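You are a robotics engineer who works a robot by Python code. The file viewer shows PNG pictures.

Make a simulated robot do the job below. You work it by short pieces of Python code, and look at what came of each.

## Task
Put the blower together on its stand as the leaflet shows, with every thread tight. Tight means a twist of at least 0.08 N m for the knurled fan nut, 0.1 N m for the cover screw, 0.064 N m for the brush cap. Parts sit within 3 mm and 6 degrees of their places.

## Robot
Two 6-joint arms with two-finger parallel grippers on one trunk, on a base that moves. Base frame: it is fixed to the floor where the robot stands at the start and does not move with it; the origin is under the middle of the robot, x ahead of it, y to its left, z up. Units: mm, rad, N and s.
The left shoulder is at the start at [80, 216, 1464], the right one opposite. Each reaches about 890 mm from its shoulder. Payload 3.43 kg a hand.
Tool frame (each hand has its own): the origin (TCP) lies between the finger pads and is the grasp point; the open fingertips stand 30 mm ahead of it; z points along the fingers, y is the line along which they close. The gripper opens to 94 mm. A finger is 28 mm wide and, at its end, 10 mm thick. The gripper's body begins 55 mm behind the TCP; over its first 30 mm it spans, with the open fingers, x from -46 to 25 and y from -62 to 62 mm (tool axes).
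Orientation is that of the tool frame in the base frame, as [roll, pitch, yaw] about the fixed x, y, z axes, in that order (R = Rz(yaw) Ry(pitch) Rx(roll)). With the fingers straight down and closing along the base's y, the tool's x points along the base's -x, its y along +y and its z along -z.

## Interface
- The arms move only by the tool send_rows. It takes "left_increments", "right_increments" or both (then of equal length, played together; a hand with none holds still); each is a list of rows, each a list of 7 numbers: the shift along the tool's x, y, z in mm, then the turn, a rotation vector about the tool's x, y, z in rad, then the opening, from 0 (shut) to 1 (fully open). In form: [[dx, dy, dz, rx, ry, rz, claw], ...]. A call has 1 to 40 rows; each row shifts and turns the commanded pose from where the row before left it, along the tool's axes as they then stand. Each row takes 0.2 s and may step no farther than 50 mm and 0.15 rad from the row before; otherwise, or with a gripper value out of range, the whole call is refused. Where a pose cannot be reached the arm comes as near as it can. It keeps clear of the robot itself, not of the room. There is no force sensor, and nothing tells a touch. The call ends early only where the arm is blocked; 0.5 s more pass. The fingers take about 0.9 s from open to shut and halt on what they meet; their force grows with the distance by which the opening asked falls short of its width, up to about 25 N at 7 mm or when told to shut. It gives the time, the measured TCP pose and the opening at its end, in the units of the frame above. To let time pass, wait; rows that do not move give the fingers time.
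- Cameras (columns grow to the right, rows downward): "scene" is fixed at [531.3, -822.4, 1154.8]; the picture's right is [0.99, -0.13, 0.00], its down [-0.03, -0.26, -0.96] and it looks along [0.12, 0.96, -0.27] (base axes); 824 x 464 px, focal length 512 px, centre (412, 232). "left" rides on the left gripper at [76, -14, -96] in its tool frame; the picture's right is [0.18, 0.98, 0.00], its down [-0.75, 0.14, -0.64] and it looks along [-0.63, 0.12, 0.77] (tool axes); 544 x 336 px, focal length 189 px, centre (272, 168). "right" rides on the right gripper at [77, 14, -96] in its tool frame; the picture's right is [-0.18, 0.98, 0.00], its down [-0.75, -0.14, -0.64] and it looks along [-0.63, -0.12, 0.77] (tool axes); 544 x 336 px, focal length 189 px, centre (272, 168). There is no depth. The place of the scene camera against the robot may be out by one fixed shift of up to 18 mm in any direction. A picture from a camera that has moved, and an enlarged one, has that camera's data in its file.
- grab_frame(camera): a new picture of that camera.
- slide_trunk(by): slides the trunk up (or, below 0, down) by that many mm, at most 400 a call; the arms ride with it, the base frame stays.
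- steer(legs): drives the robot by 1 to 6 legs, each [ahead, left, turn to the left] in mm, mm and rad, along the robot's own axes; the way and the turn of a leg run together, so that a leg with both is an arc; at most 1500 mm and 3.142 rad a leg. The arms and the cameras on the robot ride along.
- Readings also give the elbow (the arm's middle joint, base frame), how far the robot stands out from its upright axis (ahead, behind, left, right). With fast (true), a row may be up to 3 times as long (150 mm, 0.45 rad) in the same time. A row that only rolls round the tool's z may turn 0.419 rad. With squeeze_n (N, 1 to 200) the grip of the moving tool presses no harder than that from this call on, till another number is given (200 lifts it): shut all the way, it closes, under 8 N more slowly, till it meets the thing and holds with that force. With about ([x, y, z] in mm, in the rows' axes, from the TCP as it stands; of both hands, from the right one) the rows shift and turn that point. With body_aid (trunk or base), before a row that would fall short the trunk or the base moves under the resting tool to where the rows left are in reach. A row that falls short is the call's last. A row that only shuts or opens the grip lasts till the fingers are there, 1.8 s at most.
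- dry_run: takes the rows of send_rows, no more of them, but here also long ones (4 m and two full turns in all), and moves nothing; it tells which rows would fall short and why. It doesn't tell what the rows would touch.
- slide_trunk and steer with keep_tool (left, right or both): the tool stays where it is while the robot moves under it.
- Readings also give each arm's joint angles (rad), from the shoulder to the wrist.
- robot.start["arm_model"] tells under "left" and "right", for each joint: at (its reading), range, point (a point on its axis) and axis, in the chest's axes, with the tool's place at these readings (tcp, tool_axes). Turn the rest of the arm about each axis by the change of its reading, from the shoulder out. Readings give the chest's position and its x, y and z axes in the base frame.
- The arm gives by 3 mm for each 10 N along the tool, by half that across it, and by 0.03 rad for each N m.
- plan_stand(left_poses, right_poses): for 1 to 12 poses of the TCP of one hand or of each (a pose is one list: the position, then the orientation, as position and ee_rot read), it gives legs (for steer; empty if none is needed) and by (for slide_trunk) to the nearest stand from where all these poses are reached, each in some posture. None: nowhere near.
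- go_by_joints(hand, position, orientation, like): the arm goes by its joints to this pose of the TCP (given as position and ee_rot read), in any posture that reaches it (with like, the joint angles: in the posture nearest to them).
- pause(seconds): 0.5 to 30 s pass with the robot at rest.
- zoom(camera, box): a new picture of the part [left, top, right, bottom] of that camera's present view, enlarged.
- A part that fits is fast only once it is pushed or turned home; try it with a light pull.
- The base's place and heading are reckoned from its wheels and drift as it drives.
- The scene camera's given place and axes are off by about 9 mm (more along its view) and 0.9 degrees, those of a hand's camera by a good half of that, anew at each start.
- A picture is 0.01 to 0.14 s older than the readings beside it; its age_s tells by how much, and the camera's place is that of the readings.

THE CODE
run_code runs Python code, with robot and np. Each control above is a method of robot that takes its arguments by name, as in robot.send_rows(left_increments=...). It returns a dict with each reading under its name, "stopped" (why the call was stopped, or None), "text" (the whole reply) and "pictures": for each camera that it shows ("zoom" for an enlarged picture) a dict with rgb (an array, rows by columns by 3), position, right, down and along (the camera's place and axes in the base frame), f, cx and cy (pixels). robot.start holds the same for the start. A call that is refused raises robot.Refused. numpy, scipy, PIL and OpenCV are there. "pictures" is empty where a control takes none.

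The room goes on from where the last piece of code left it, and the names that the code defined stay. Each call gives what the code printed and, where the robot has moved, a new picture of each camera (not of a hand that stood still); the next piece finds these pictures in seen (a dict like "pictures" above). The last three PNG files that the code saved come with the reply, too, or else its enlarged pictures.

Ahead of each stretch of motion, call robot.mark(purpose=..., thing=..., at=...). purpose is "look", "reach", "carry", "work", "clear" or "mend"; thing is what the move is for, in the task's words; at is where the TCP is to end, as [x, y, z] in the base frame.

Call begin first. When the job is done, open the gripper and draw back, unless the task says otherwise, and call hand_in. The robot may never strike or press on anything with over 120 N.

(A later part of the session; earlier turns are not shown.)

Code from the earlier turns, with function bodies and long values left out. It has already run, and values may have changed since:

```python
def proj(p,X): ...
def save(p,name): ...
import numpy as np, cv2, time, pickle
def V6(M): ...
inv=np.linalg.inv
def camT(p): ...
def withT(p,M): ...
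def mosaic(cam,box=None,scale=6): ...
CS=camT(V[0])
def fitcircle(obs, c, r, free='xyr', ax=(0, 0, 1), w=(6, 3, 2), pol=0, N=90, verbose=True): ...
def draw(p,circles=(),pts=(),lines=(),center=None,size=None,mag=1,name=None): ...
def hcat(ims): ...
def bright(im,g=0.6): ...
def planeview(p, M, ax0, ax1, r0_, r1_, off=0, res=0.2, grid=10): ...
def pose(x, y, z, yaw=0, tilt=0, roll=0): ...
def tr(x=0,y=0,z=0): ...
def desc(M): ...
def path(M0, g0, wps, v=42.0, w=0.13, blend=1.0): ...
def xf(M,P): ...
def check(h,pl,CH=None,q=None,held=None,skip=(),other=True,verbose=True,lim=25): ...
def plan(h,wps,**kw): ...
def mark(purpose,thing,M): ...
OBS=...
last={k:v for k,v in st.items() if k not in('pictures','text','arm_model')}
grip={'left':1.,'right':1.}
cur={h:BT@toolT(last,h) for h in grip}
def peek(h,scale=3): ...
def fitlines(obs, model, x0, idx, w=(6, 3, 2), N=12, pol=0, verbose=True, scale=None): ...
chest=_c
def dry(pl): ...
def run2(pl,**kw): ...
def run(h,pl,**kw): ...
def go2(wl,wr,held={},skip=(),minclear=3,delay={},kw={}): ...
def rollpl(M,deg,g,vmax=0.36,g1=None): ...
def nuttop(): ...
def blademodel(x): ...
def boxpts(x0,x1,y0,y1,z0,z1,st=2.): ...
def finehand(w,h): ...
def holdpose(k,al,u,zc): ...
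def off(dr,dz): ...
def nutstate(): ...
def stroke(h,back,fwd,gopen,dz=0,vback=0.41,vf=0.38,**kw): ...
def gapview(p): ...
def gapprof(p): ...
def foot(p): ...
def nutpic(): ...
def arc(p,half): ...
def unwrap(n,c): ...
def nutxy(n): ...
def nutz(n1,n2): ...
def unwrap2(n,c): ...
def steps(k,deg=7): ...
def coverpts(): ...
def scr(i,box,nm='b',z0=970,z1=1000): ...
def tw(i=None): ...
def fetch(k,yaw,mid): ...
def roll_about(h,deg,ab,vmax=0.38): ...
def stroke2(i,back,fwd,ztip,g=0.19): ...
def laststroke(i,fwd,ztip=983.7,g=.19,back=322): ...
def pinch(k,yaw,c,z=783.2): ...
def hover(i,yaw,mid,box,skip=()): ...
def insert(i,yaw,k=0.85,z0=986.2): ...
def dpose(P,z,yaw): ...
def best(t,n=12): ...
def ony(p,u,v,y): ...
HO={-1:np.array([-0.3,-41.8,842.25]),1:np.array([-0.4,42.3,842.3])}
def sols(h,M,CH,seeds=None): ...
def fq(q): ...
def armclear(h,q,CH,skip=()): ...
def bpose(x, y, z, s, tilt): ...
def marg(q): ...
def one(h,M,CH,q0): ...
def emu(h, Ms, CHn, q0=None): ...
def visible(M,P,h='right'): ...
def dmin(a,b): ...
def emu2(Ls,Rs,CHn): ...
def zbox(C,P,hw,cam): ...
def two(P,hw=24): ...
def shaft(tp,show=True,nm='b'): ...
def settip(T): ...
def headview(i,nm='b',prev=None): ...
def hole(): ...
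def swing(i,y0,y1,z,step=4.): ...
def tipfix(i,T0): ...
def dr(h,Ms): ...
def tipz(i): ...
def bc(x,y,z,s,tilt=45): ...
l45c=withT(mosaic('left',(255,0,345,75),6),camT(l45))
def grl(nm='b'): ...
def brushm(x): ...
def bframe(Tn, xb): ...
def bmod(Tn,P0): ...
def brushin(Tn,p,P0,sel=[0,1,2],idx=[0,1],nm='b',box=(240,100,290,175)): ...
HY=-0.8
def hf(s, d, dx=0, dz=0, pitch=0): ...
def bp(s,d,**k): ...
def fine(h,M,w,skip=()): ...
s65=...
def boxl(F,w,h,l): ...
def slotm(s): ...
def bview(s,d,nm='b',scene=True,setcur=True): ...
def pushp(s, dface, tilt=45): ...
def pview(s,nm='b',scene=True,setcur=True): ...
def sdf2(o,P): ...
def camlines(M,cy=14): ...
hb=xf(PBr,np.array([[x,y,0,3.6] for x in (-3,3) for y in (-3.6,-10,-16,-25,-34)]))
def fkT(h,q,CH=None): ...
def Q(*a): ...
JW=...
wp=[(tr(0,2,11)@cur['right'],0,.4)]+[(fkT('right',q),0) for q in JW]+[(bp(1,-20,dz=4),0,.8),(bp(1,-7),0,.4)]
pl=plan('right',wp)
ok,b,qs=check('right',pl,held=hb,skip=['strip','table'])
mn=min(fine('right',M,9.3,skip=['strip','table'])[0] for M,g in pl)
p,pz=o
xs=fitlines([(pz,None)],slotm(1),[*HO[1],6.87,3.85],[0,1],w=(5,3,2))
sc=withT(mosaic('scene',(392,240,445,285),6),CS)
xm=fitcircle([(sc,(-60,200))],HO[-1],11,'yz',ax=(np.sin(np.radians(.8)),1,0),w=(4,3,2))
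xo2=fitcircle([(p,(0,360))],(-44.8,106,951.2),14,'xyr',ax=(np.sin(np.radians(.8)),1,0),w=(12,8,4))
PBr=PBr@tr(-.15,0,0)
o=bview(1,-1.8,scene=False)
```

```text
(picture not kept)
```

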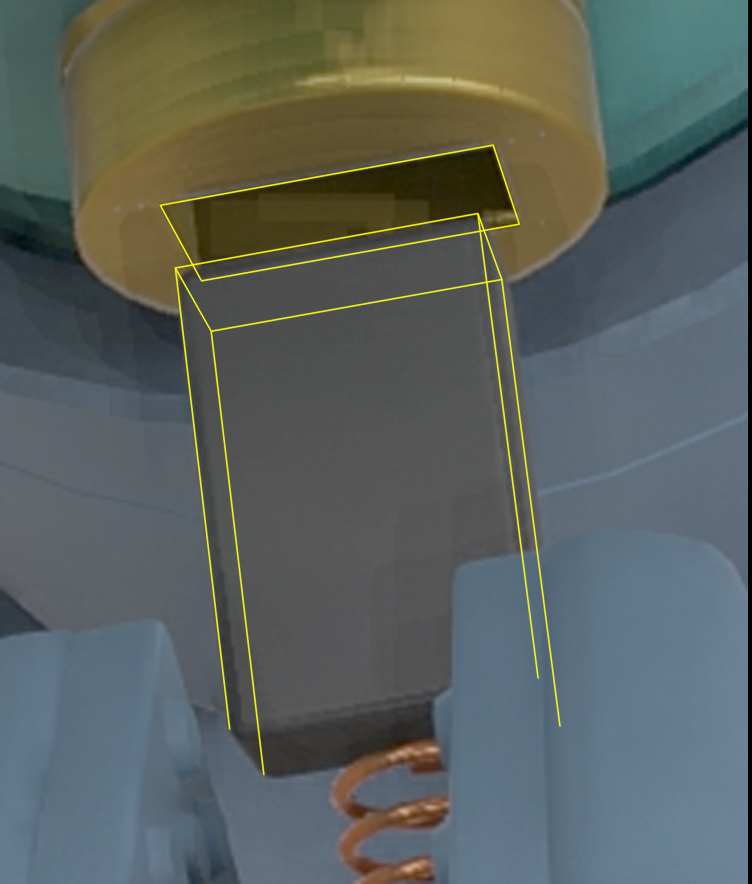

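```python
import inspect
names=['pose','gp','bpose','bc','bp','bview','pushp','pview','hf','path','plan','check','dry','run','run2','go','go2','part_way','rollpl','stroke','roll_about','trunk','drive','restand','zr','mark','cylpts','fine','one','sols','fq','Q','fkT','armclear','chest','CHs','dr','look','peek','mosaic','withT','fitcircle','fitcyl','fitlines','tri','onz','proj','draw','crop','side','top','planeview','boxl','best','tw','hcat','bright','save','desc','at','tr','T4','V6','xf']
print(desc(cur['right']),desc(cur['left']),grip)
print(OBS.keys())
for k,v in OBS.items(): print(k,v)
```

```text
pose (x, y, z, yaw=0, tilt=0, roll=0)
gp (x, y, ztip, yaw, tilt=0, roll=0, dx=0)
bpose (x, y, z, s, tilt)
bc (x, y, z, s, tilt=45)
bview (s, d, nm='b', scene=True, setcur=True)
pushp (s, dface, tilt=45)
pview (s, nm='b', scene=True, setcur=True)
hf (s, d, dx=0, dz=0, pitch=0)
path (M0, g0, wps, v=42.0, w=0.13, blend=1.0)
plan (h, wps, **kw)
check (h, pl, CH=None, q=None, held=None, skip=(), other=True, verbose=True, lim=25)
dry (pl)
run (h, pl, **kw)
run2 (pl, **kw)
go (h, wp, held=None, skip=(), minclear=3, kw={}, **pk)
go2 (wl, wr, held={}, skip=(), minclear=3, delay={}, kw={})
part_way (h, M, k=0.7)
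rollpl (M, deg, g, vmax=0.36, g1=None)
stroke (h, back, fwd, gopen, dz=0, vback=0.41, vf=0.38, **kw)
roll_about (h, deg, ab, vmax=0.38)
trunk (by, keep=None)
drive (X, Y, psi, keep=None)
restand ()
zr (h, M, q=None)
mark (purpose, thing, M)
cylpts (r, z0, z1, rr=4)
fine (h, M, w, skip=())
one (h, M, CH, q0)
sols (h, M, CH, seeds=None)
fq (q)
Q (*a)
fkT (h, q, CH=None)
armclear (h, q, CH, skip=())
chest ()
CHs (X, Y, psi, z)
dr (h, Ms)
look (*a, **k)
peek (h, scale=3)
mosaic (cam, box=None, scale=6)
withT (p, M)
fitcircle (obs, c, r, free='xyr', ax=(0, 0, 1), w=(6, 3, 2), pol=0, N=90, verbose=True)
fitcyl (pics, c, ax, segs, tilt=False, freer=True, w=(6, 3, 2), N=20, verbose=True, side=None)
fitlines (obs, model, x0, idx, w=(6, 3, 2), N=12, pol=0, verbose=True, scale=None)
tri (obs)
onz (p, u, v, z)
proj (p, X)
draw (p, circles=(), pts=(), lines=(), center=None, size=None, mag=1, name=None)
crop (p, center, size, mag=1)
side (p, c, z0, z1, hw, res=0.125, grid=10)
top (p, c, z, hw, res)
planeview (p, M, ax0, ax1, r0_, r1_, off=0, res=0.2, grid=10)
boxl (F, w, h, l)
best (t, n=12)
tw (i=None)
hcat (ims)
bright (im, g=0.6)
save (p, name)
desc (M)
at (x, y, z, yaw=0, P=None)
tr (x=0, y=0, z=0)
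T4 (R, t)
V6 (M)
xf (M, P)
p=[  1.57  96.09 870.19] zaxis=[-0.006 -0.738 -0.675] yaw=89.69 p=[-71.12 401.52 811.  ] zaxis=[ 0.    -0.002 -1.   ] yaw=29.89 {'left': 0.46, 'right': 0}
dict_keys(['table', 'wall', 'rim', 'floor', 'tube', 'cup', 'lug1', 'lug2', 'lug3', 'outlet', 'handle', 'posts', 'plate0', 'holders', 'block', 'box', 'leaflet', 'strip', 'noz0', 'noz1', 'noz2', 'noz3', 'noz4', 'noz5', 'cover', 'inlet', 'cap1', 'cap2', 'driver', 'brushM'])
table ('b', (np.float64(-202.2010568741881), np.float64(-1953.63339975061), np.float64(730.6954990037409)), (np.float64(390.726679950122), np.float64(571.4377694270534), np.float64(760.0)))
wall ('b', (np.float64(388.77304655037136), np.float64(-1953.63339975061), np.float64(27.38747509352129)), (np.float64(586.0900199251829), np.float64(1953.63339975061), np.float64(2469.429224781784)))
rim ('t', np.float64(0.0), np.float64(0.0), np.float64(63.981493841832474), np.float64(68.37716899127135), np.float64(921.1747554794254), np.float64(972.9460405728165))
floor ('c', np.float64(-0.25), np.float64(0.15), 68.3, 917, 931)
tube ('c', np.float64(0.0), np.float64(0.0), np.float64(36.14221789538628), np.float64(760.0), np.float64(921.1747554794254))
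cup ('c', np.float64(0.0), np.float64(0.0), np.float64(43.95675149438872), np.float64(760.0), np.float64(820.5626353922689))
lug1 ('c', np.float64(-65.55), np.float64(39.2), 8.9, 950, 987.3)
lug2 ('c', np.float64(-1.4), np.float64(-75.7), 8.9, 950, 987.3)
lug3 ('c', np.float64(66.1), np.float64(37.4), 8.9, 950, 987.3)
outlet ('y', -44.8, 951.2, 18.2, 40, 106.5)
handle ('b', (np.float64(29.304500996259147), np.float64(-11.721800398503659), np.float64(828.3771689912713)), (np.float64(112.33392048566006), np.float64(11.721800398503659), np.float64(928.0124723785525)))
posts ('b', (np.float64(68.37716899127135), np.float64(-24.420417496882624), np.float64(760.0)), (np.float64(95.72803658777988), np.float64(24.420417496882624), np.float64(863.5425701867823)))
plate0 ('b', (np.float64(-59.5858186923936), np.float64(-59.5858186923936), np.float64(760.0)), (np.float64(119.1716373847872), np.float64(60.5626353922689), np.float64(765.8609001992518)))
holders ('b', (-11.5, -42, 831), (11, 42.5, 853.5))
block ('b', (np.float64(45.910384894139334), np.float64(-379.9816962514936), np.float64(760.0)), (np.float64(131.87025448316615), np.float64(-160.19793877955001), np.float64(783.4436007970073)))
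box ('b', (np.float64(191.45607317555977), np.float64(128.93980438354026), np.float64(760.0)), (np.float64(390.726679950122), np.float64(449.33568194264024), np.float64(847.9135029887774)))
leaflet ('b', (np.float64(195.363339975061), np.float64(136.7543379825427), np.float64(847.9135029887774)), (np.float64(390.726679950122), np.float64(449.33568194264024), np.float64(1092.1176779576037)))
strip ('b', (-136.8, -399, 760), (-124.9, -138, 767.7))
noz0 ('c', np.float64(-125.1851503404689), np.float64(-46.01610227192391), 22.0, 760, 800)
noz1 ('c', np.float64(-125.1851503404689), np.float64(-46.01610227192391), 20.285714285714285, 800, 830)
noz2 ('c', np.float64(-125.1851503404689), np.float64(-46.01610227192391), 17.714285714285715, 830, 855)
noz3 ('c', np.float64(-125.1851503404689), np.float64(-46.01610227192391), 15.571428571428571, 855, 880)
noz4 ('c', np.float64(-125.1851503404689), np.float64(-46.01610227192391), 13.428571428571429, 880, 900)
noz5 ('c', np.float64(-125.1851503404689), np.float64(-46.01610227192391), 11.714285714285714, 900, 920.3)
cover ('c', 0, 0.5, 68.5, 920, 977.5)
inlet ('c', 0.1, 0.55, 29.4, 970, 999.2)
cap1 ('c', -78, 171, 14, 760, 777)
cap2 ('c', -71, 400, 14, 760, 777)
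driver ('b', (-66, 278, 760), (146, 320, 794))
brushM ('b', (-6, -48, 838.5), (4, -41, 846))
at 459 s; pictures: none, as the robot has not moved
```

```python
p,pz=bview(1,0,setcur=False)
save(bright(p['rgb'],.7),'full')
print(xf(inv(hf(1,0)),(cur['right']@PBr)[:3,3]))
import dis
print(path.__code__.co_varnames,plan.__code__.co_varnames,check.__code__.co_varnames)
for d in (2,8,15):
    print(d,fine('right',bp(1,d),9.4,skip=('holders',)))
```

```text
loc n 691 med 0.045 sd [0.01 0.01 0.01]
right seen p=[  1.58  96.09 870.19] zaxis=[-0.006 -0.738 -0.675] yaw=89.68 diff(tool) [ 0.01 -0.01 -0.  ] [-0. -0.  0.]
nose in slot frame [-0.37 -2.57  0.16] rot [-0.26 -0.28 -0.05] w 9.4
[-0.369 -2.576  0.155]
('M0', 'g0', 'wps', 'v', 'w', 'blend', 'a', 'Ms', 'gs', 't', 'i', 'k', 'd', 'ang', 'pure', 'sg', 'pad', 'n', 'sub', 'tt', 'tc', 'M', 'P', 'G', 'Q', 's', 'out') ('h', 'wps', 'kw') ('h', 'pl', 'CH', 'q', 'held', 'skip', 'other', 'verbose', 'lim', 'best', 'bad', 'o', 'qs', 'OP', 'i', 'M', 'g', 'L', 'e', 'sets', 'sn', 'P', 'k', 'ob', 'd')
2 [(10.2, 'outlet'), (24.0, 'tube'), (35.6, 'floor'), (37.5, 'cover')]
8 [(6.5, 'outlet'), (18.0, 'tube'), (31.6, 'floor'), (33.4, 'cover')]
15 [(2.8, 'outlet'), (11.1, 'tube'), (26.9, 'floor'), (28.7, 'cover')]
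at 459 s; pictures: a.png, b.png, full.png
```

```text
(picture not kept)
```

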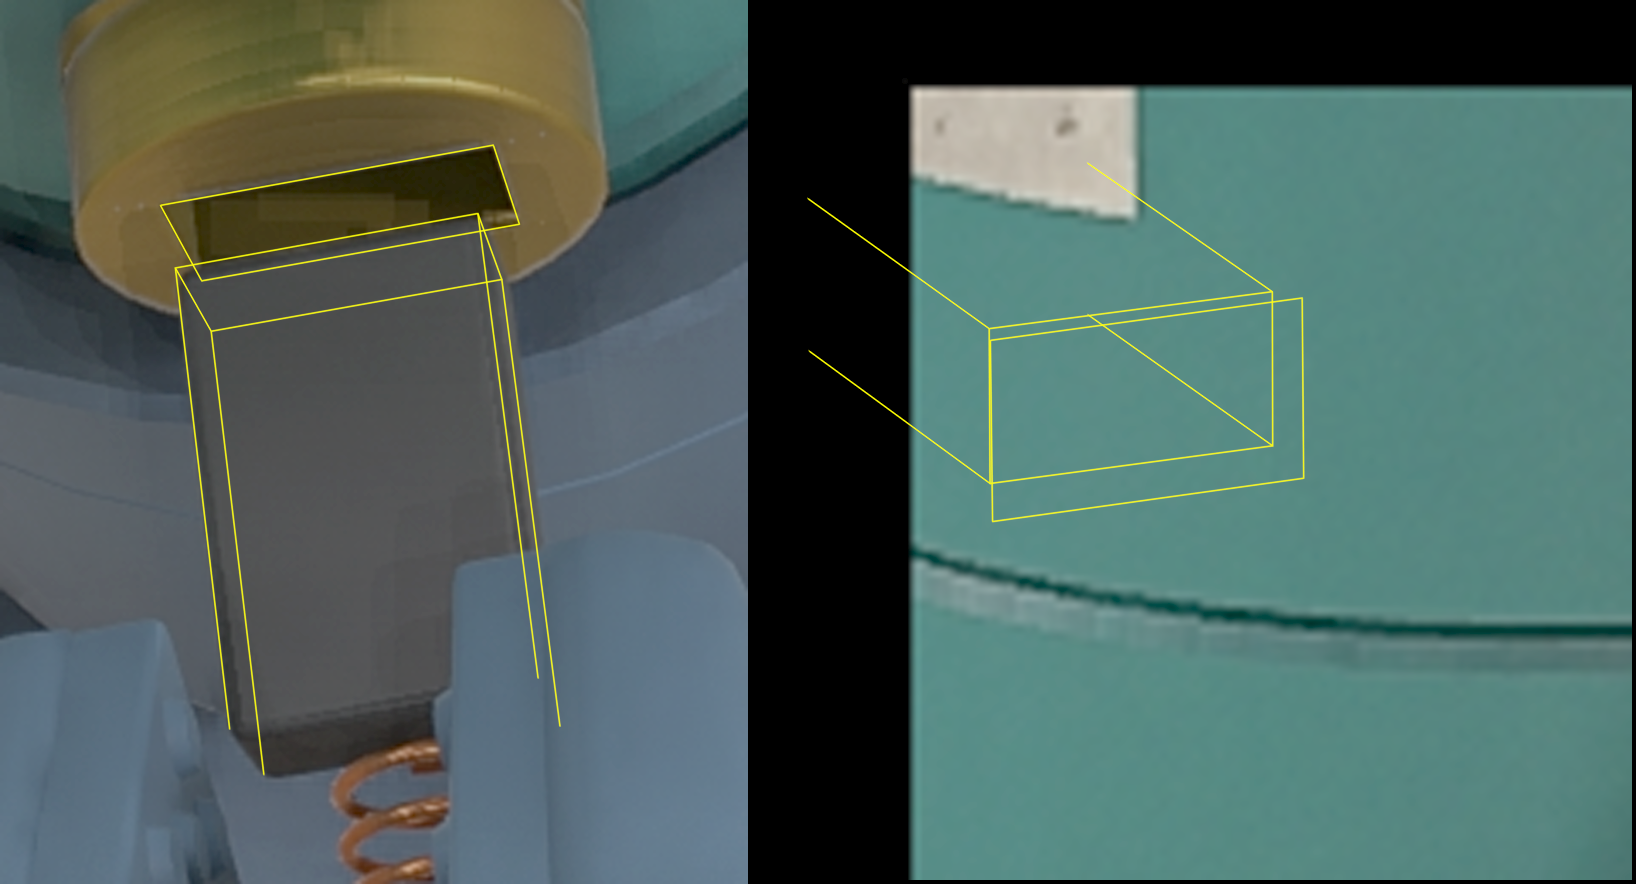

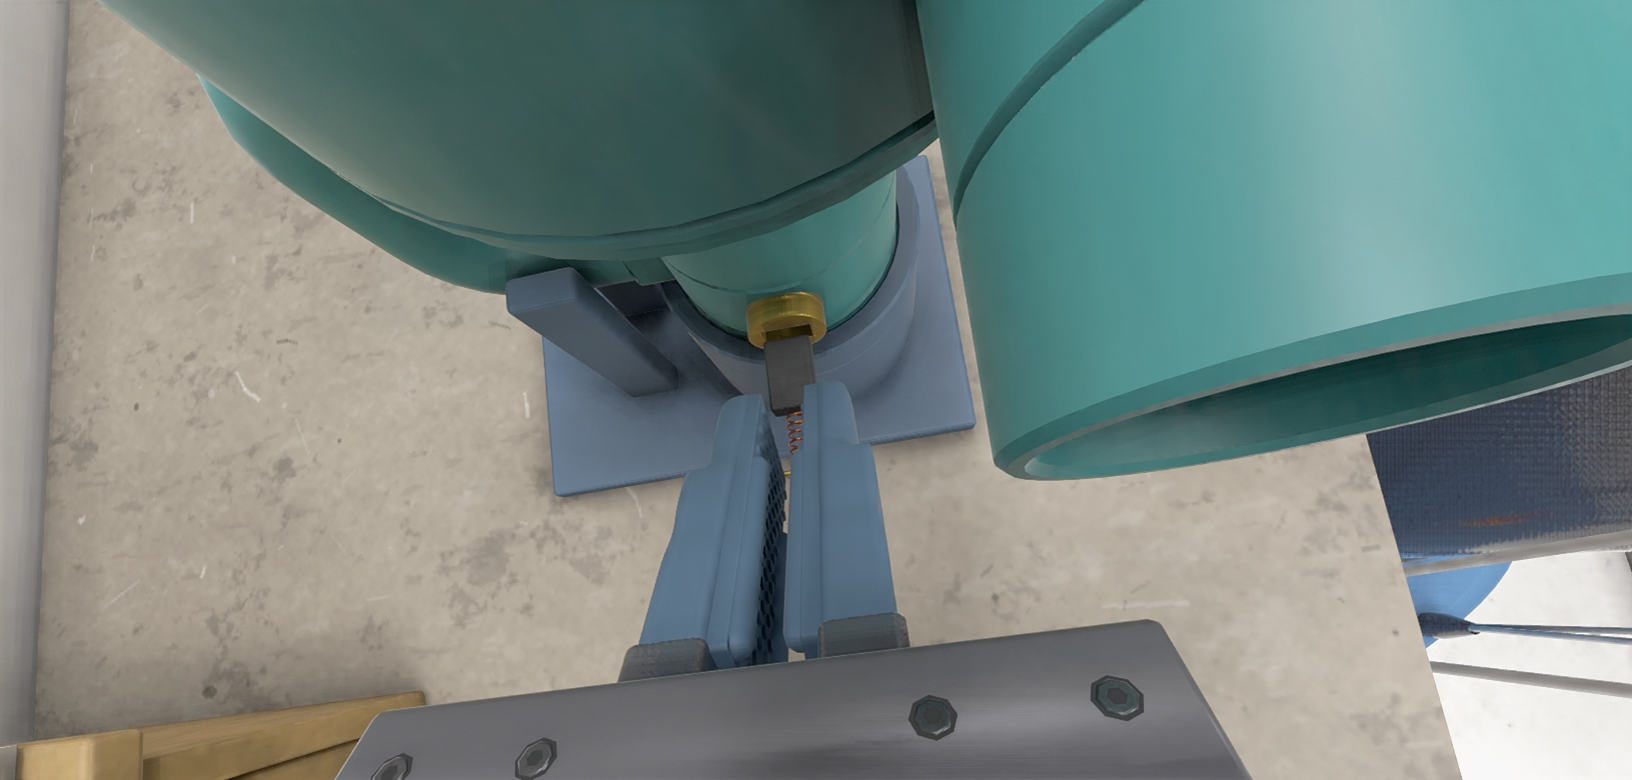

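```python
print(V6(inv(cur['right'])@bp(1,2)).round(3))
M=cur['right'].copy();F=M@PBr
# pure translation along the slot axis
Fd=xf(hf(1,2,dx=-0.15),np.zeros(3))-F[:3,3]
M1=tr(*Fd)@M
pl=[(tr(*(Fd*k))@M,0.) for k in (.35,.7,1)]
if dry({'right':pl}): run('right',pl)
p,pz=bview(1,2,scene=False)
```

```text
[2.722 0.579 3.539 0.004 0.004 0.003]
t 460.3 right read p=[  0.52  90.57 869.05] zaxis=[-0.006 -0.738 -0.675] yaw=89.75 w 9.4
loc n 619 med 0.044 sd [0.01 0.01 0.01]
right seen p=[  1.15  91.1  869.81] zaxis=[-0.006 -0.738 -0.675] yaw=89.71 diff(tool) [0.12 0.14 0.46] [ 0.     0.    -0.001]
nose in slot frame [-0.03  2.42 -0.22] rot [-0.25 -0.29 -0.02] w 9.4
at 460 s; pictures: scene, right, a.png, b.png
```

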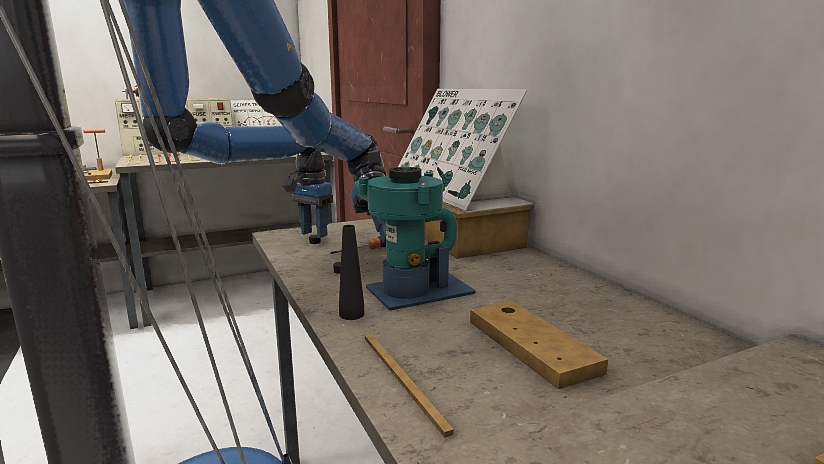

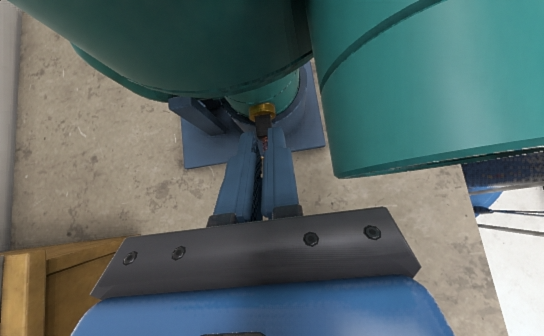

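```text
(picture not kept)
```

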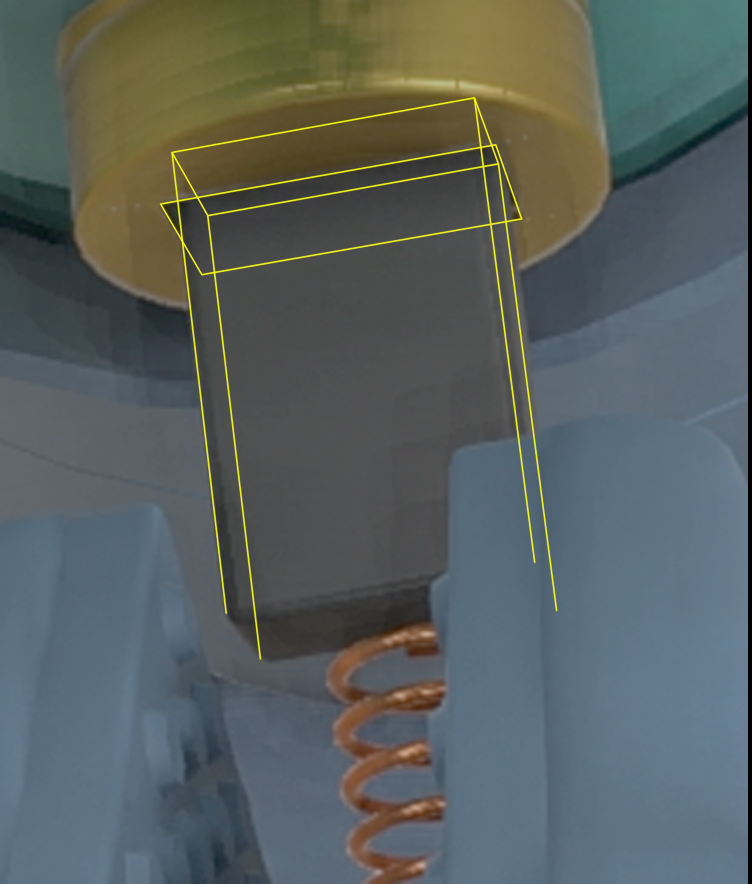

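```python
CH=chest();q0=np.array(last['right_joint angles'])
def pushq(s,dface,tilt=45,dyaw=0,dz=0,roll=0):
    P=xf(hf(s,-dface,dz=dz),np.zeros(3));return pose(*P,90*s*-1+HY+dyaw,tilt,180+roll)@tr(-14,0,-30)
for dface in (28,20,12,6,3):
  for tilt in (45,50,55,60):
    o=[]
    for dy in (0,-6,-12):
        M=pushq(1,dface,tilt,dy);q,m=one('right',M,CH,q0)
        f=fine('right',M,0,skip=('holders',))
        o.append('dy%d m%.2f q4 %.2f %s'%(dy,m,q[3],f[0]))
    print(dface,tilt,' | '.join(o))
```

```text
28 45 dy0 m0.23 q4 0.56 (11.9, 'outlet') | dy-6 m0.25 q4 0.28 (15.9, 'outlet') | dy-12 m-1.00 q4 0.22 (19.7, 'outlet')
28 50 dy0 m-1.00 q4 0.22 (17.5, 'outlet') | dy-6 m-1.00 q4 0.22 (21.5, 'outlet') | dy-12 m-1.00 q4 0.22 (25.5, 'outlet')
28 55 dy0 m-1.00 q4 0.22 (23.9, 'outlet') | dy-6 m-1.00 q4 0.22 (28.1, 'outlet') | dy-12 m-1.00 q4 0.22 (32.3, 'outlet')
28 60 dy0 m-1.00 q4 0.22 (31.6, 'outlet') | dy-6 m-1.00 q4 0.22 (33.6, 'cup') | dy-12 m-1.00 q4 0.22 (32.7, 'cup')
20 45 dy0 m0.21 q4 0.63 (6.7, 'outlet') | dy-6 m0.25 q4 0.45 (11.2, 'outlet') | dy-12 m-1.00 q4 0.22 (15.8, 'outlet')
20 50 dy0 m-1.00 q4 0.22 (11.7, 'outlet') | dy-6 m-1.00 q4 0.22 (16.2, 'outlet') | dy-12 m-1.00 q4 0.22 (20.7, 'outlet')
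20 55 dy0 m-1.00 q4 0.22 (17.6, 'outlet') | dy-6 m-1.00 q4 0.22 (22.1, 'outlet') | dy-12 m-1.00 q4 0.22 (25.2, 'tube')
20 60 dy0 m-1.00 q4 0.22 (24.6, 'outlet') | dy-6 m-1.00 q4 0.22 (26.2, 'tube') | dy-12 m-1.00 q4 0.22 (25.2, 'tube')
12 45 dy0 m0.19 q4 0.69 (2.6, 'outlet') | dy-6 m0.21 q4 0.54 (7.1, 'outlet') | dy-12 m0.24 q4 0.27 (12.5, 'outlet')
12 50 dy0 m0.29 q4 0.33 (6.1, 'outlet') | dy-6 m-1.00 q4 0.22 (11.1, 'outlet') | dy-12 m-1.00 q4 0.22 (16.5, 'outlet')
12 55 dy0 m-1.00 q4 0.22 (11.4, 'outlet') | dy-6 m-1.00 q4 0.22 (16.4, 'outlet') | dy-12 m-1.00 q4 0.22 (17.4, 'tube')
12 60 dy0 m-1.00 q4 0.22 (17.9, 'outlet') | dy-6 m-1.00 q4 0.22 (18.3, 'tube') | dy-12 m-1.00 q4 0.22 (17.4, 'tube')
6 45 dy0 m0.18 q4 0.73 (2.5, 'outlet') | dy-6 m0.19 q4 0.60 (6.6, 'outlet') | dy-12 m0.24 q4 0.42 (11.4, 'outlet')
6 50 dy0 m0.24 q4 0.45 (2.1, 'outlet') | dy-6 m-1.00 q4 0.22 (7.7, 'outlet') | dy-12 m-1.00 q4 0.22 (11.5, 'tube')
6 55 dy0 m-1.00 q4 0.22 (6.9, 'outlet') | dy-6 m-1.00 q4 0.22 (12.3, 'outlet') | dy-12 m-1.00 q4 0.22 (11.5, 'tube')
6 60 dy0 m-1.00 q4 0.22 (12.6, 'tube') | dy-6 m-1.00 q4 0.22 (12.3, 'tube') | dy-12 m-1.00 q4 0.22 (11.5, 'tube')
3 45 dy0 m0.18 q4 0.74 (2.5, 'outlet') | dy-6 m0.19 q4 0.62 (6.6, 'outlet') | dy-12 m0.22 q4 0.46 (8.5, 'tube')
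3 50 dy0 m0.23 q4 0.48 (1.2, 'outlet') | dy-6 m-1.00 q4 0.22 (6.5, 'outlet') | dy-12 m-1.00 q4 0.22 (8.5, 'tube')
3 55 dy0 m-1.00 q4 0.22 (4.7, 'outlet') | dy-6 m-1.00 q4 0.22 (9.3, 'tube') | dy-12 m-1.00 q4 0.22 (8.5, 'tube')
3 60 dy0 m-1.00 q4 0.22 (9.6, 'tube') | dy-6 m-1.00 q4 0.22 (9.3, 'tube') | dy-12 m-1.00 q4 0.22 (8.5, 'tube')
at 460 s; pictures: none, as the robot has not moved
```

```python
M=cur['right'].copy();F=M@PBr
Fd=xf(hf(1,14.3,dx=-0.2,dz=0.0),np.zeros(3))-F[:3,3]
pl=[(tr(*(Fd*k))@M,0.) for k in (.2,.5,.8,1)]
print(fine('right',pl[-1][0],9.4,skip=('holders',)))
if dry({'right':pl}): run('right',pl)
p,pz=bview(1,14,scene=False)
save(bright(p['rgb'],.7),'full')
```

```text
[(2.2, 'outlet'), (11.7, 'tube'), (27.0, 'floor'), (28.8, 'cover')]
t 461.9 right read p=[  2.07  79.68 870.66] zaxis=[-0.006 -0.738 -0.675] yaw=89.75 w 9.4
loc n 480 med 0.042 sd [0.01 0.02 0.03]
right seen p=[  1.21  80.19 870.26] zaxis=[-0.006 -0.738 -0.675] yaw=89.70 diff(tool) [-0.49 -0.05 -0.87] [-0.  0.  0.]
nose in slot frame [-0.24 13.33  0.23] rot [-0.25 -0.28 -0.03] w 9.4
at 462 s; pictures: scene, right, a.png, b.png, full.png
```

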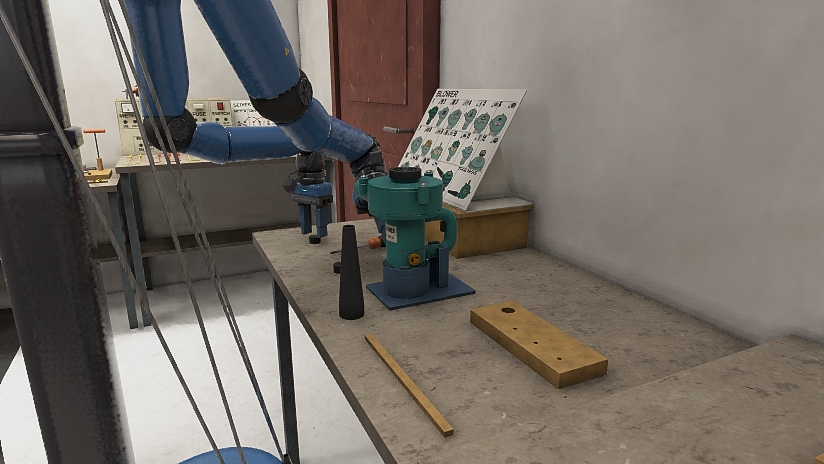

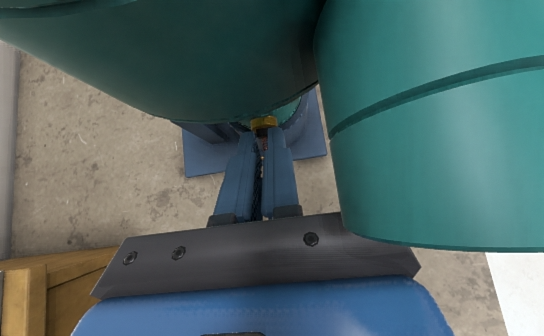

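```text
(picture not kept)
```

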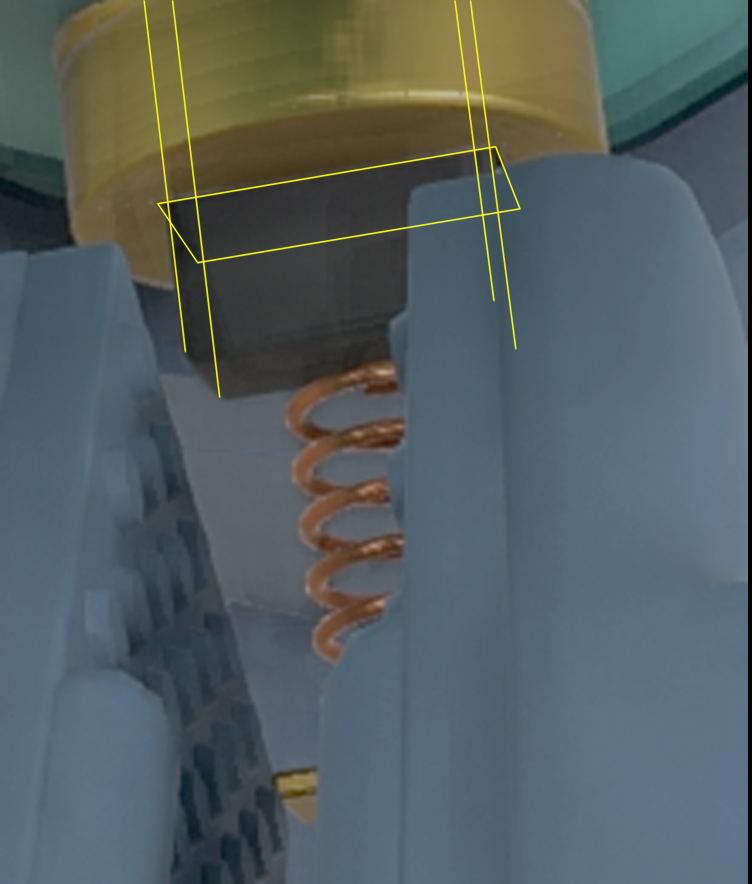

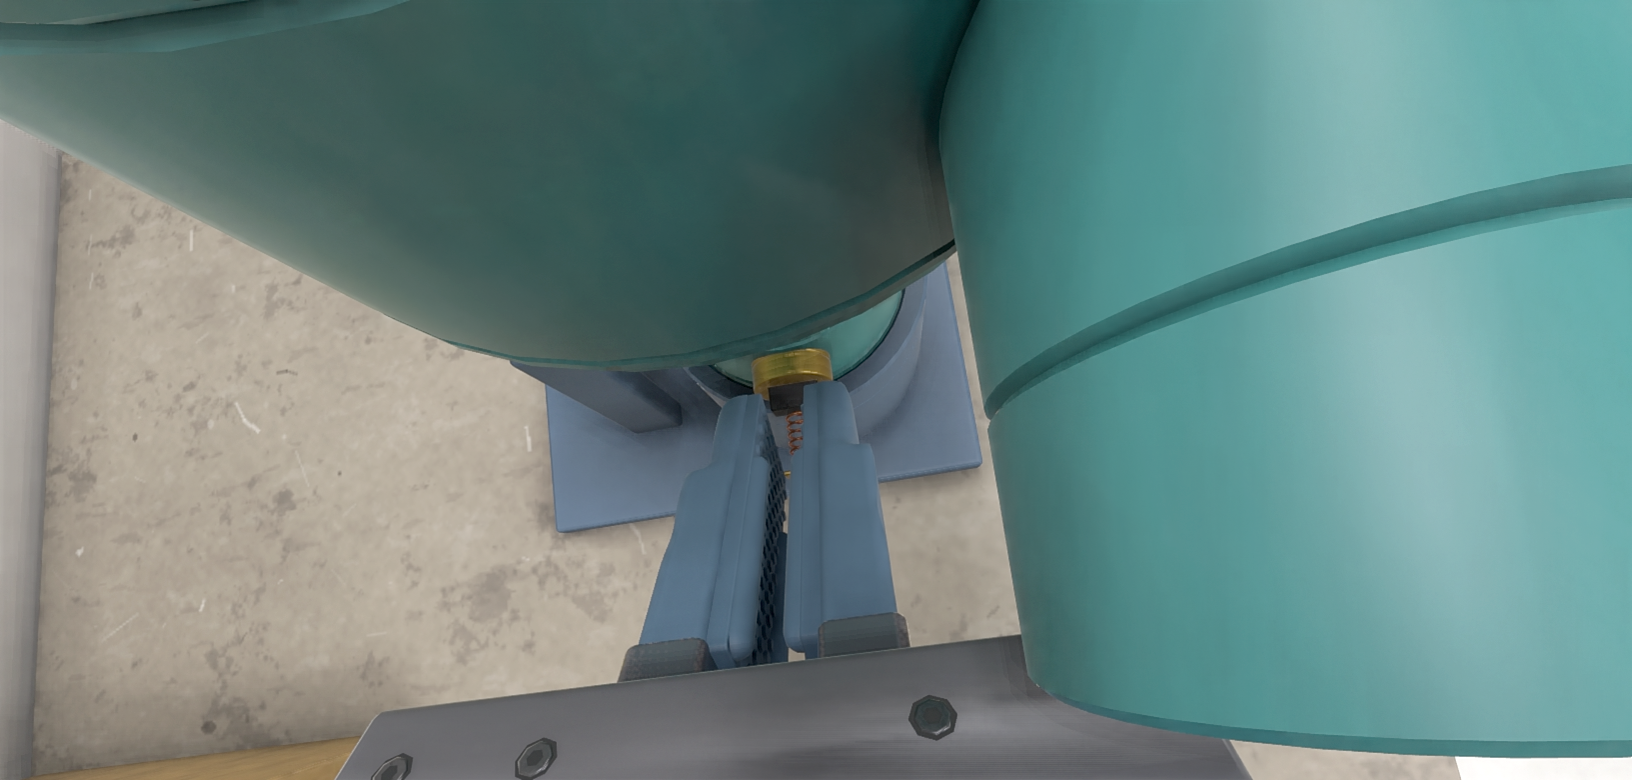

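```python
im=planeview(pz,hf(1,0),0,1,(-16,16),(8,-32),off=3.3,res=.05,grid=5)
save(bright(im,.6),'b')
for df in (29,):
    M=pushq(1,df,45,-3,dz=-1.5);print(one('right',M,CH,q0),fine('right',M,0,skip=('holders',)),V6(inv(cur['right'])@M).round(2))
print(xf(inv(hf(1,0)),xf(cur['right'],np.array([[14,0,30.],[-14,0,30.]]))))
```

```text
(array([-0.786,  0.689,  0.   ,  0.418, -0.489, -1.733, -0.637]), 0.2745754215246876) [(13.5, 'outlet'), (31.3, 'cover'), (33.9, 'rim'), (34.1, 'cup')] [-28.77  -1.51  -4.28  -0.04  -0.04   0.04]
[[ -0.604  -5.895  18.231]
 [ -0.387 -24.798  -2.424]]
at 462 s; pictures: b.png
```

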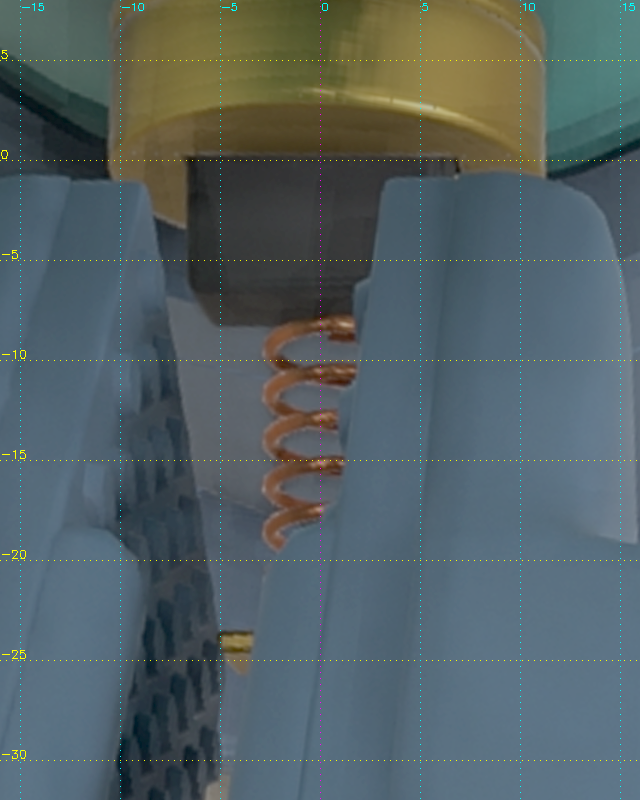

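```python
Mp=pushq(1,29,45,-3,dz=-2.2)
mark('work','carbon brush',pushq(1,4,45,-6,dz=-1))
pl=[(cur['right'],.19)]+path(cur['right'],.19,[(Mp,.19)],v=12)
print(len(pl))
ok=check('right',pl,skip=('holders',))[0]
if dry({'right':pl}): run('right',pl)
p,pz=pview(1,scene=False)
```

```text
6
right rows 6 unreach [] q_end [-0.79  0.69  0.    0.4  -0.49 -1.73 -0.63] maxdq 0.13 
  near {('hand', 'tube'): (14.7, 0), ('hand', 'outlet'): (3.0, 0), ('hand', 'cover'): (24.5, 0)}
t 463.8 right read p=[  1.56 101.34 850.24] zaxis=[-0.042 -0.709 -0.704] yaw=86.54 w 18.3
loc n 647 med 0.034 sd [0.01 0.01 0.  ]
right seen p=[  2.3  102.55 851.34] zaxis=[-0.042 -0.707 -0.706] yaw=86.48 diff(tool) [0.26 0.49 0.08] [ 0.005  0.001 -0.002]
corner in slot frame [  0.32 -28.76  -2.03]
at 464 s; pictures: scene, right, a.png, b.png
```

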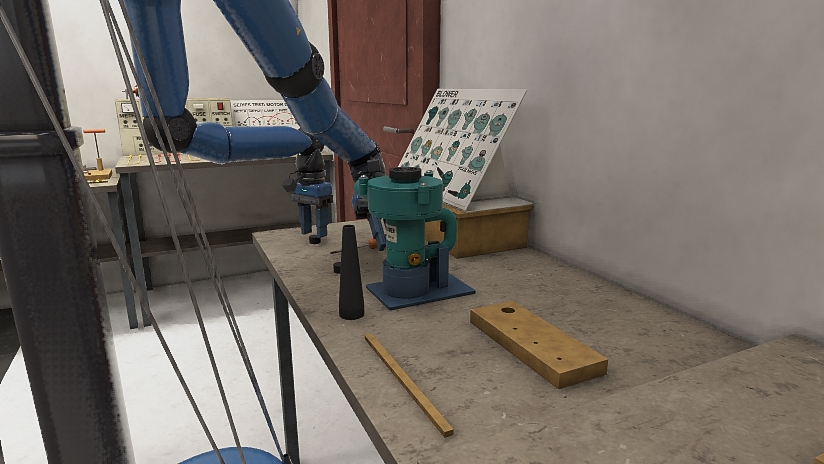

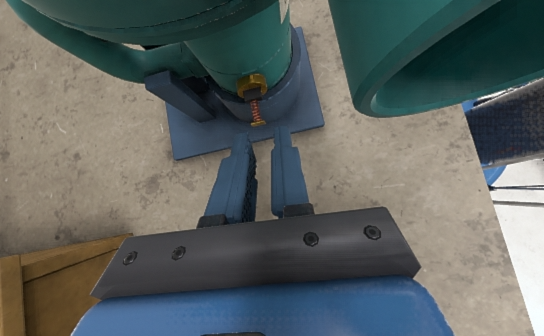

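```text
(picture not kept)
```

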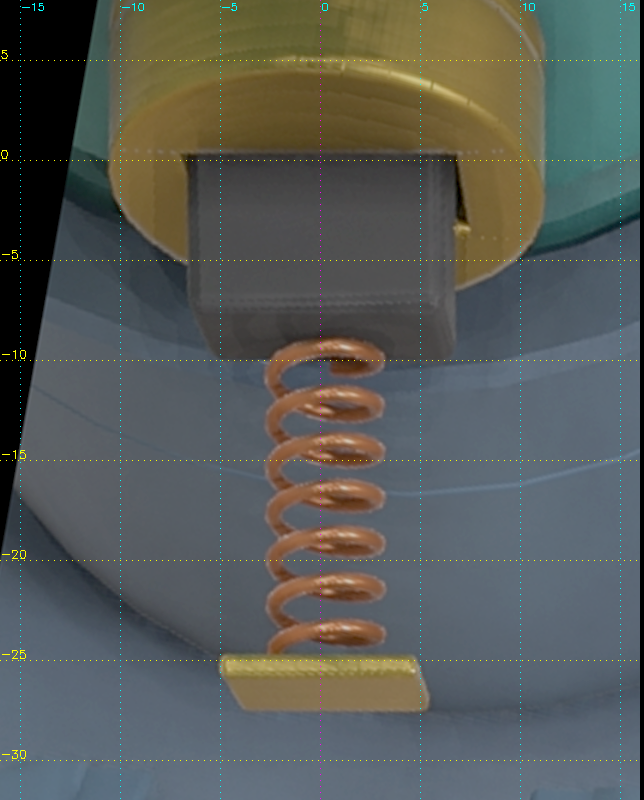

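```python
M=cur['right']
wps=[(pushq(1,22,45,-4,dz=-2.0),0.),(pushq(1,14,45,-5,dz=-1.5),0.),(pushq(1,7.5,45,-6,dz=-1.0),0.)]
pl=[(M,0.)]+[(pushq(1,df,45,dy,dz=dz),0.) for df,dy,dz in ((26,-3.5,-2.1),(22,-4,-2.0),(18,-4.6,-1.7),(14,-5.2,-1.5),(10.5,-5.7,-1.2),(7.5,-6,-1.0),(5.3,-6,-1.0),(3.6,-6,-1.0))]
check('right',pl,skip=('holders',))
if dry({'right':pl}): run('right',pl)
p,pz=pview(1,scene=False,setcur=False)
```

```text
right rows 9 unreach [] q_end [-0.74  0.59  0.    0.61 -0.5  -1.81 -0.68] maxdq 0.04 
  near {('hand', 'outlet'): (12.7, 3), ('hand', 'rim'): (11.2, 8), ('hand', 'cup'): (15.0, 8), ('hand', 'cover'): (8.5, 8), ('hand', 'tube'): (10.6, 8)}
t 466.6 right read p=[  5.01  79.34 852.26] zaxis=[-0.086 -0.702 -0.707] yaw=83.10 w 0.6
loc n 382 med 0.033 sd [0.01 0.01 0.01]
right seen p=[  4.64  80.   852.16] zaxis=[-0.084 -0.701 -0.708] yaw=83.10 diff(tool) [-2.19 -0.24 -1.83] [-0.001 -0.002  0.002]
corner in slot frame [-0.49 -6.42 -1.31]
at 467 s; pictures: scene, right, a.png, b.png
```

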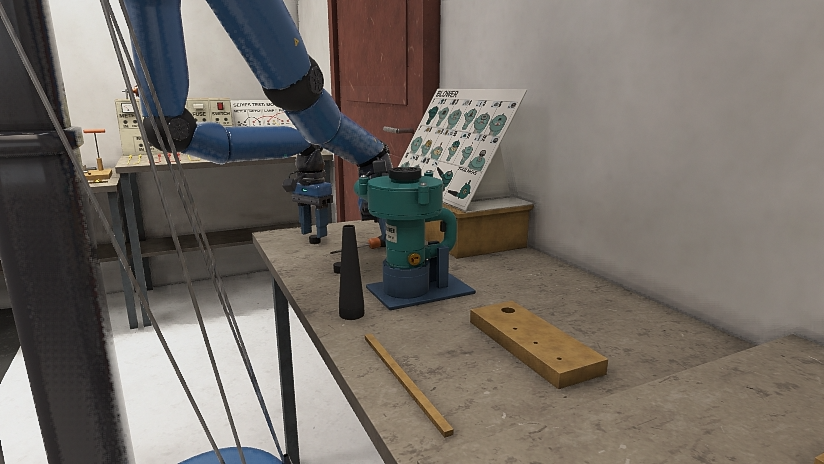

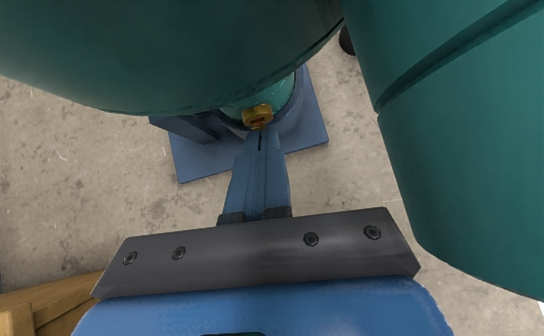

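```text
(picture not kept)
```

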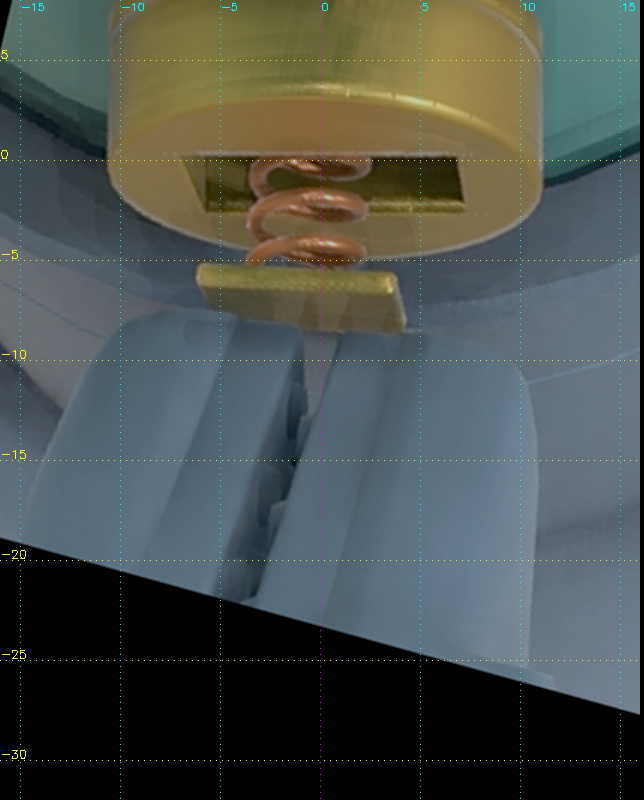

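```python
l50,Tl=peek('left')
print(desc(Tl),desc(cur['left']))
uv=proj(l50,np.array([-71,400,770.]));print(uv/3)
u,v=uv/3
lz=withT(mosaic('left',(int(u-36),int(v-30),int(u+36),int(v+30)),6),camT(l50))
save(bright(cv2.resize(lz['rgb'],None,fx=2,fy=2,interpolation=cv2.INTER_CUBIC),.5),'b')
print(best(np.array([-71,400,770.])))
print(best(np.array([-78,171,770.])))
save(bright(l50['rgb'],.7),'full')
```

```text
loc n 397 med 0.041 sd [0.01 0.02 0.01]
left seen p=[-70.75 402.48 810.39] zaxis=[ 0.    -0.003 -1.   ] yaw=29.89 diff(tool) [-0.8   0.65  0.61] [ 0.001  0.    -0.   ]
p=[-70.75 402.48 810.39] zaxis=[ 0.    -0.003 -1.   ] yaw=29.89 p=[-71.12 401.52 811.  ] zaxis=[ 0.    -0.002 -1.   ] yaw=29.89
[277.032 127.626]
[(0.114, 'l45c', (-110, 393, 892)), (0.143, 'lz', (-125, 349, 914)), (0.197, 'l46', (-110, 393, 874)), (0.227, 'l45', (-110, 393, 892)), (0.285, 'l50', (-125, 349, 914)), (0.309, 'l48', (-125, 348, 928)), (0.431, 'g', (-380, -830, 1143)), (0.431, 's1', (-380, -830, 1143)), (0.431, 'sF', (-380, -830, 1143)), (0.482, 'l2', (-125, 262, 1103)), (0.486, 'l10', (-229, 214, 897)), (0.489, 'l9', (-230, 212, 896))]
[(0.357, 'l10', (-229, 214, 897)), (0.358, 'l9', (-230, 212, 896)), (0.362, 's1', (-380, -830, 1143)), (0.362, 'sF', (-380, -830, 1143)), (0.402, 'p', (-13, 93, 974)), (0.446, 'r22', (-211, -192, 937)), (0.462, 'l2', (-125, 262, 1103)), (0.472, 'l0', (-191, 229, 1103)), (0.472, 'lF', (-191, 229, 1103)), (0.613, 'r19', (-95, -56, 1032)), (0.613, 'r20', (-95, -57, 1031)), (0.615, 'r18', (-95, -56, 1034))]
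at 467 s; pictures: a.png, b.png, full.png
```

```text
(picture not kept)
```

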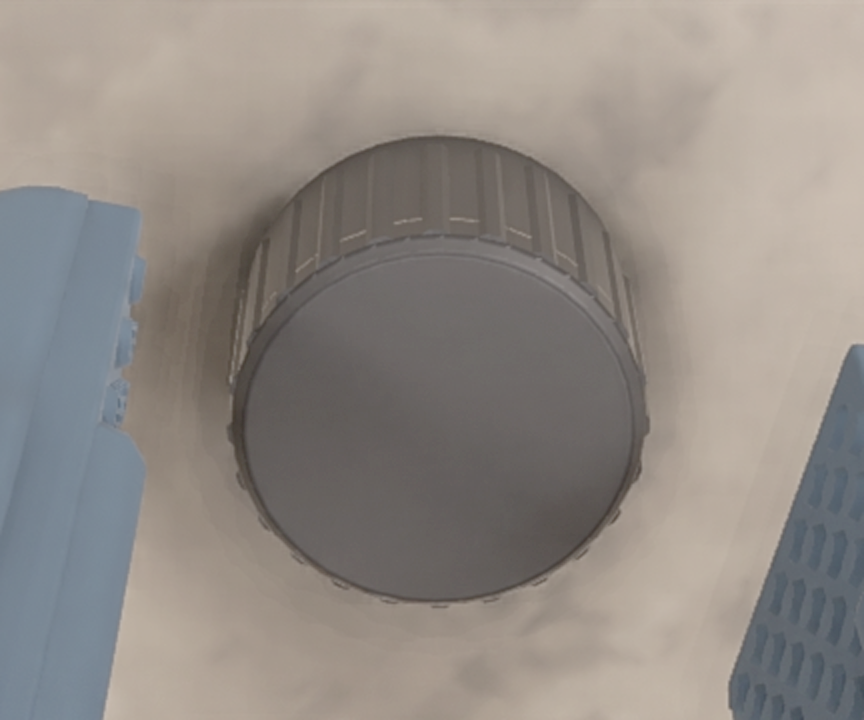

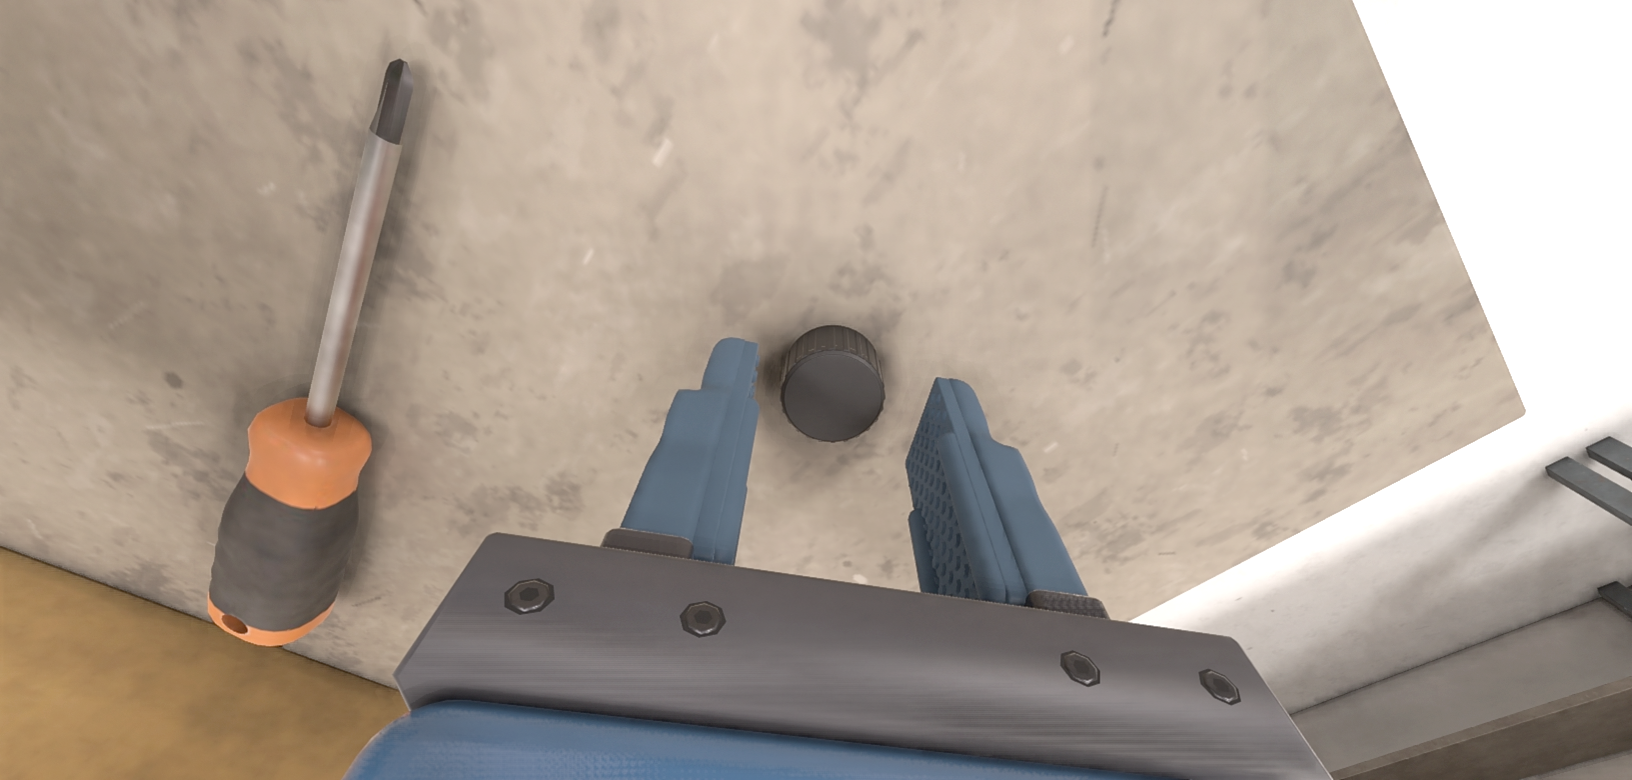

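```python
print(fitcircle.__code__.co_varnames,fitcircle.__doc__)
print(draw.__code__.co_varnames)
import dis,io
s=io.StringIO();dis.dis(fitcircle,file=s,depth=0);print('\n'.join([l for l in s.getvalue().split('\n') if 'UNPACK' in l or 'STORE_FAST' in l][:60]))
```

```text
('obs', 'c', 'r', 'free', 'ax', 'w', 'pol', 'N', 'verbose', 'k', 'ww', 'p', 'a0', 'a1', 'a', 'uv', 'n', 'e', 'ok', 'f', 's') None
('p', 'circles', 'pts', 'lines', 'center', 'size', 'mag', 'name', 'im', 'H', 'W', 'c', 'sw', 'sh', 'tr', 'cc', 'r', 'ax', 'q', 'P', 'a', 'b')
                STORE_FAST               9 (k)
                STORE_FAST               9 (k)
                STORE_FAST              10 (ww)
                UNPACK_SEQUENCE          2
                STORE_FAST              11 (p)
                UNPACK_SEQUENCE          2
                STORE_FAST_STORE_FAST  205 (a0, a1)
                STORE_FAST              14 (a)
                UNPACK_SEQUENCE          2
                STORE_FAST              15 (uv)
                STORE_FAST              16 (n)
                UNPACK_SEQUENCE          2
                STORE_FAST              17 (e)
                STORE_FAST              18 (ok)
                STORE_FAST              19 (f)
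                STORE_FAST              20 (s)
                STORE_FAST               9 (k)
at 467 s; pictures: none, as the robot has not moved
```

```python
def az(p,c): d=p['position']-np.array(c);return np.degrees(np.arctan2(d[1],d[0]))
for P in (lz,l45c): print(az(P,[-71,400,770]))
ims=[]
for P in (lz,l45c):
    ims.append(bright(draw(P,circles=[([-71,400,760],13.5,(0,0,1)),([-71,400,776],13.5,(0,0,1))],center=np.array([-71,400,768.]),size=340,mag=2.4),.5))
save(hcat(ims),'b')
```

```text
-137.31394929776465
-170.5540210383205
at 467 s; pictures: b.png
```

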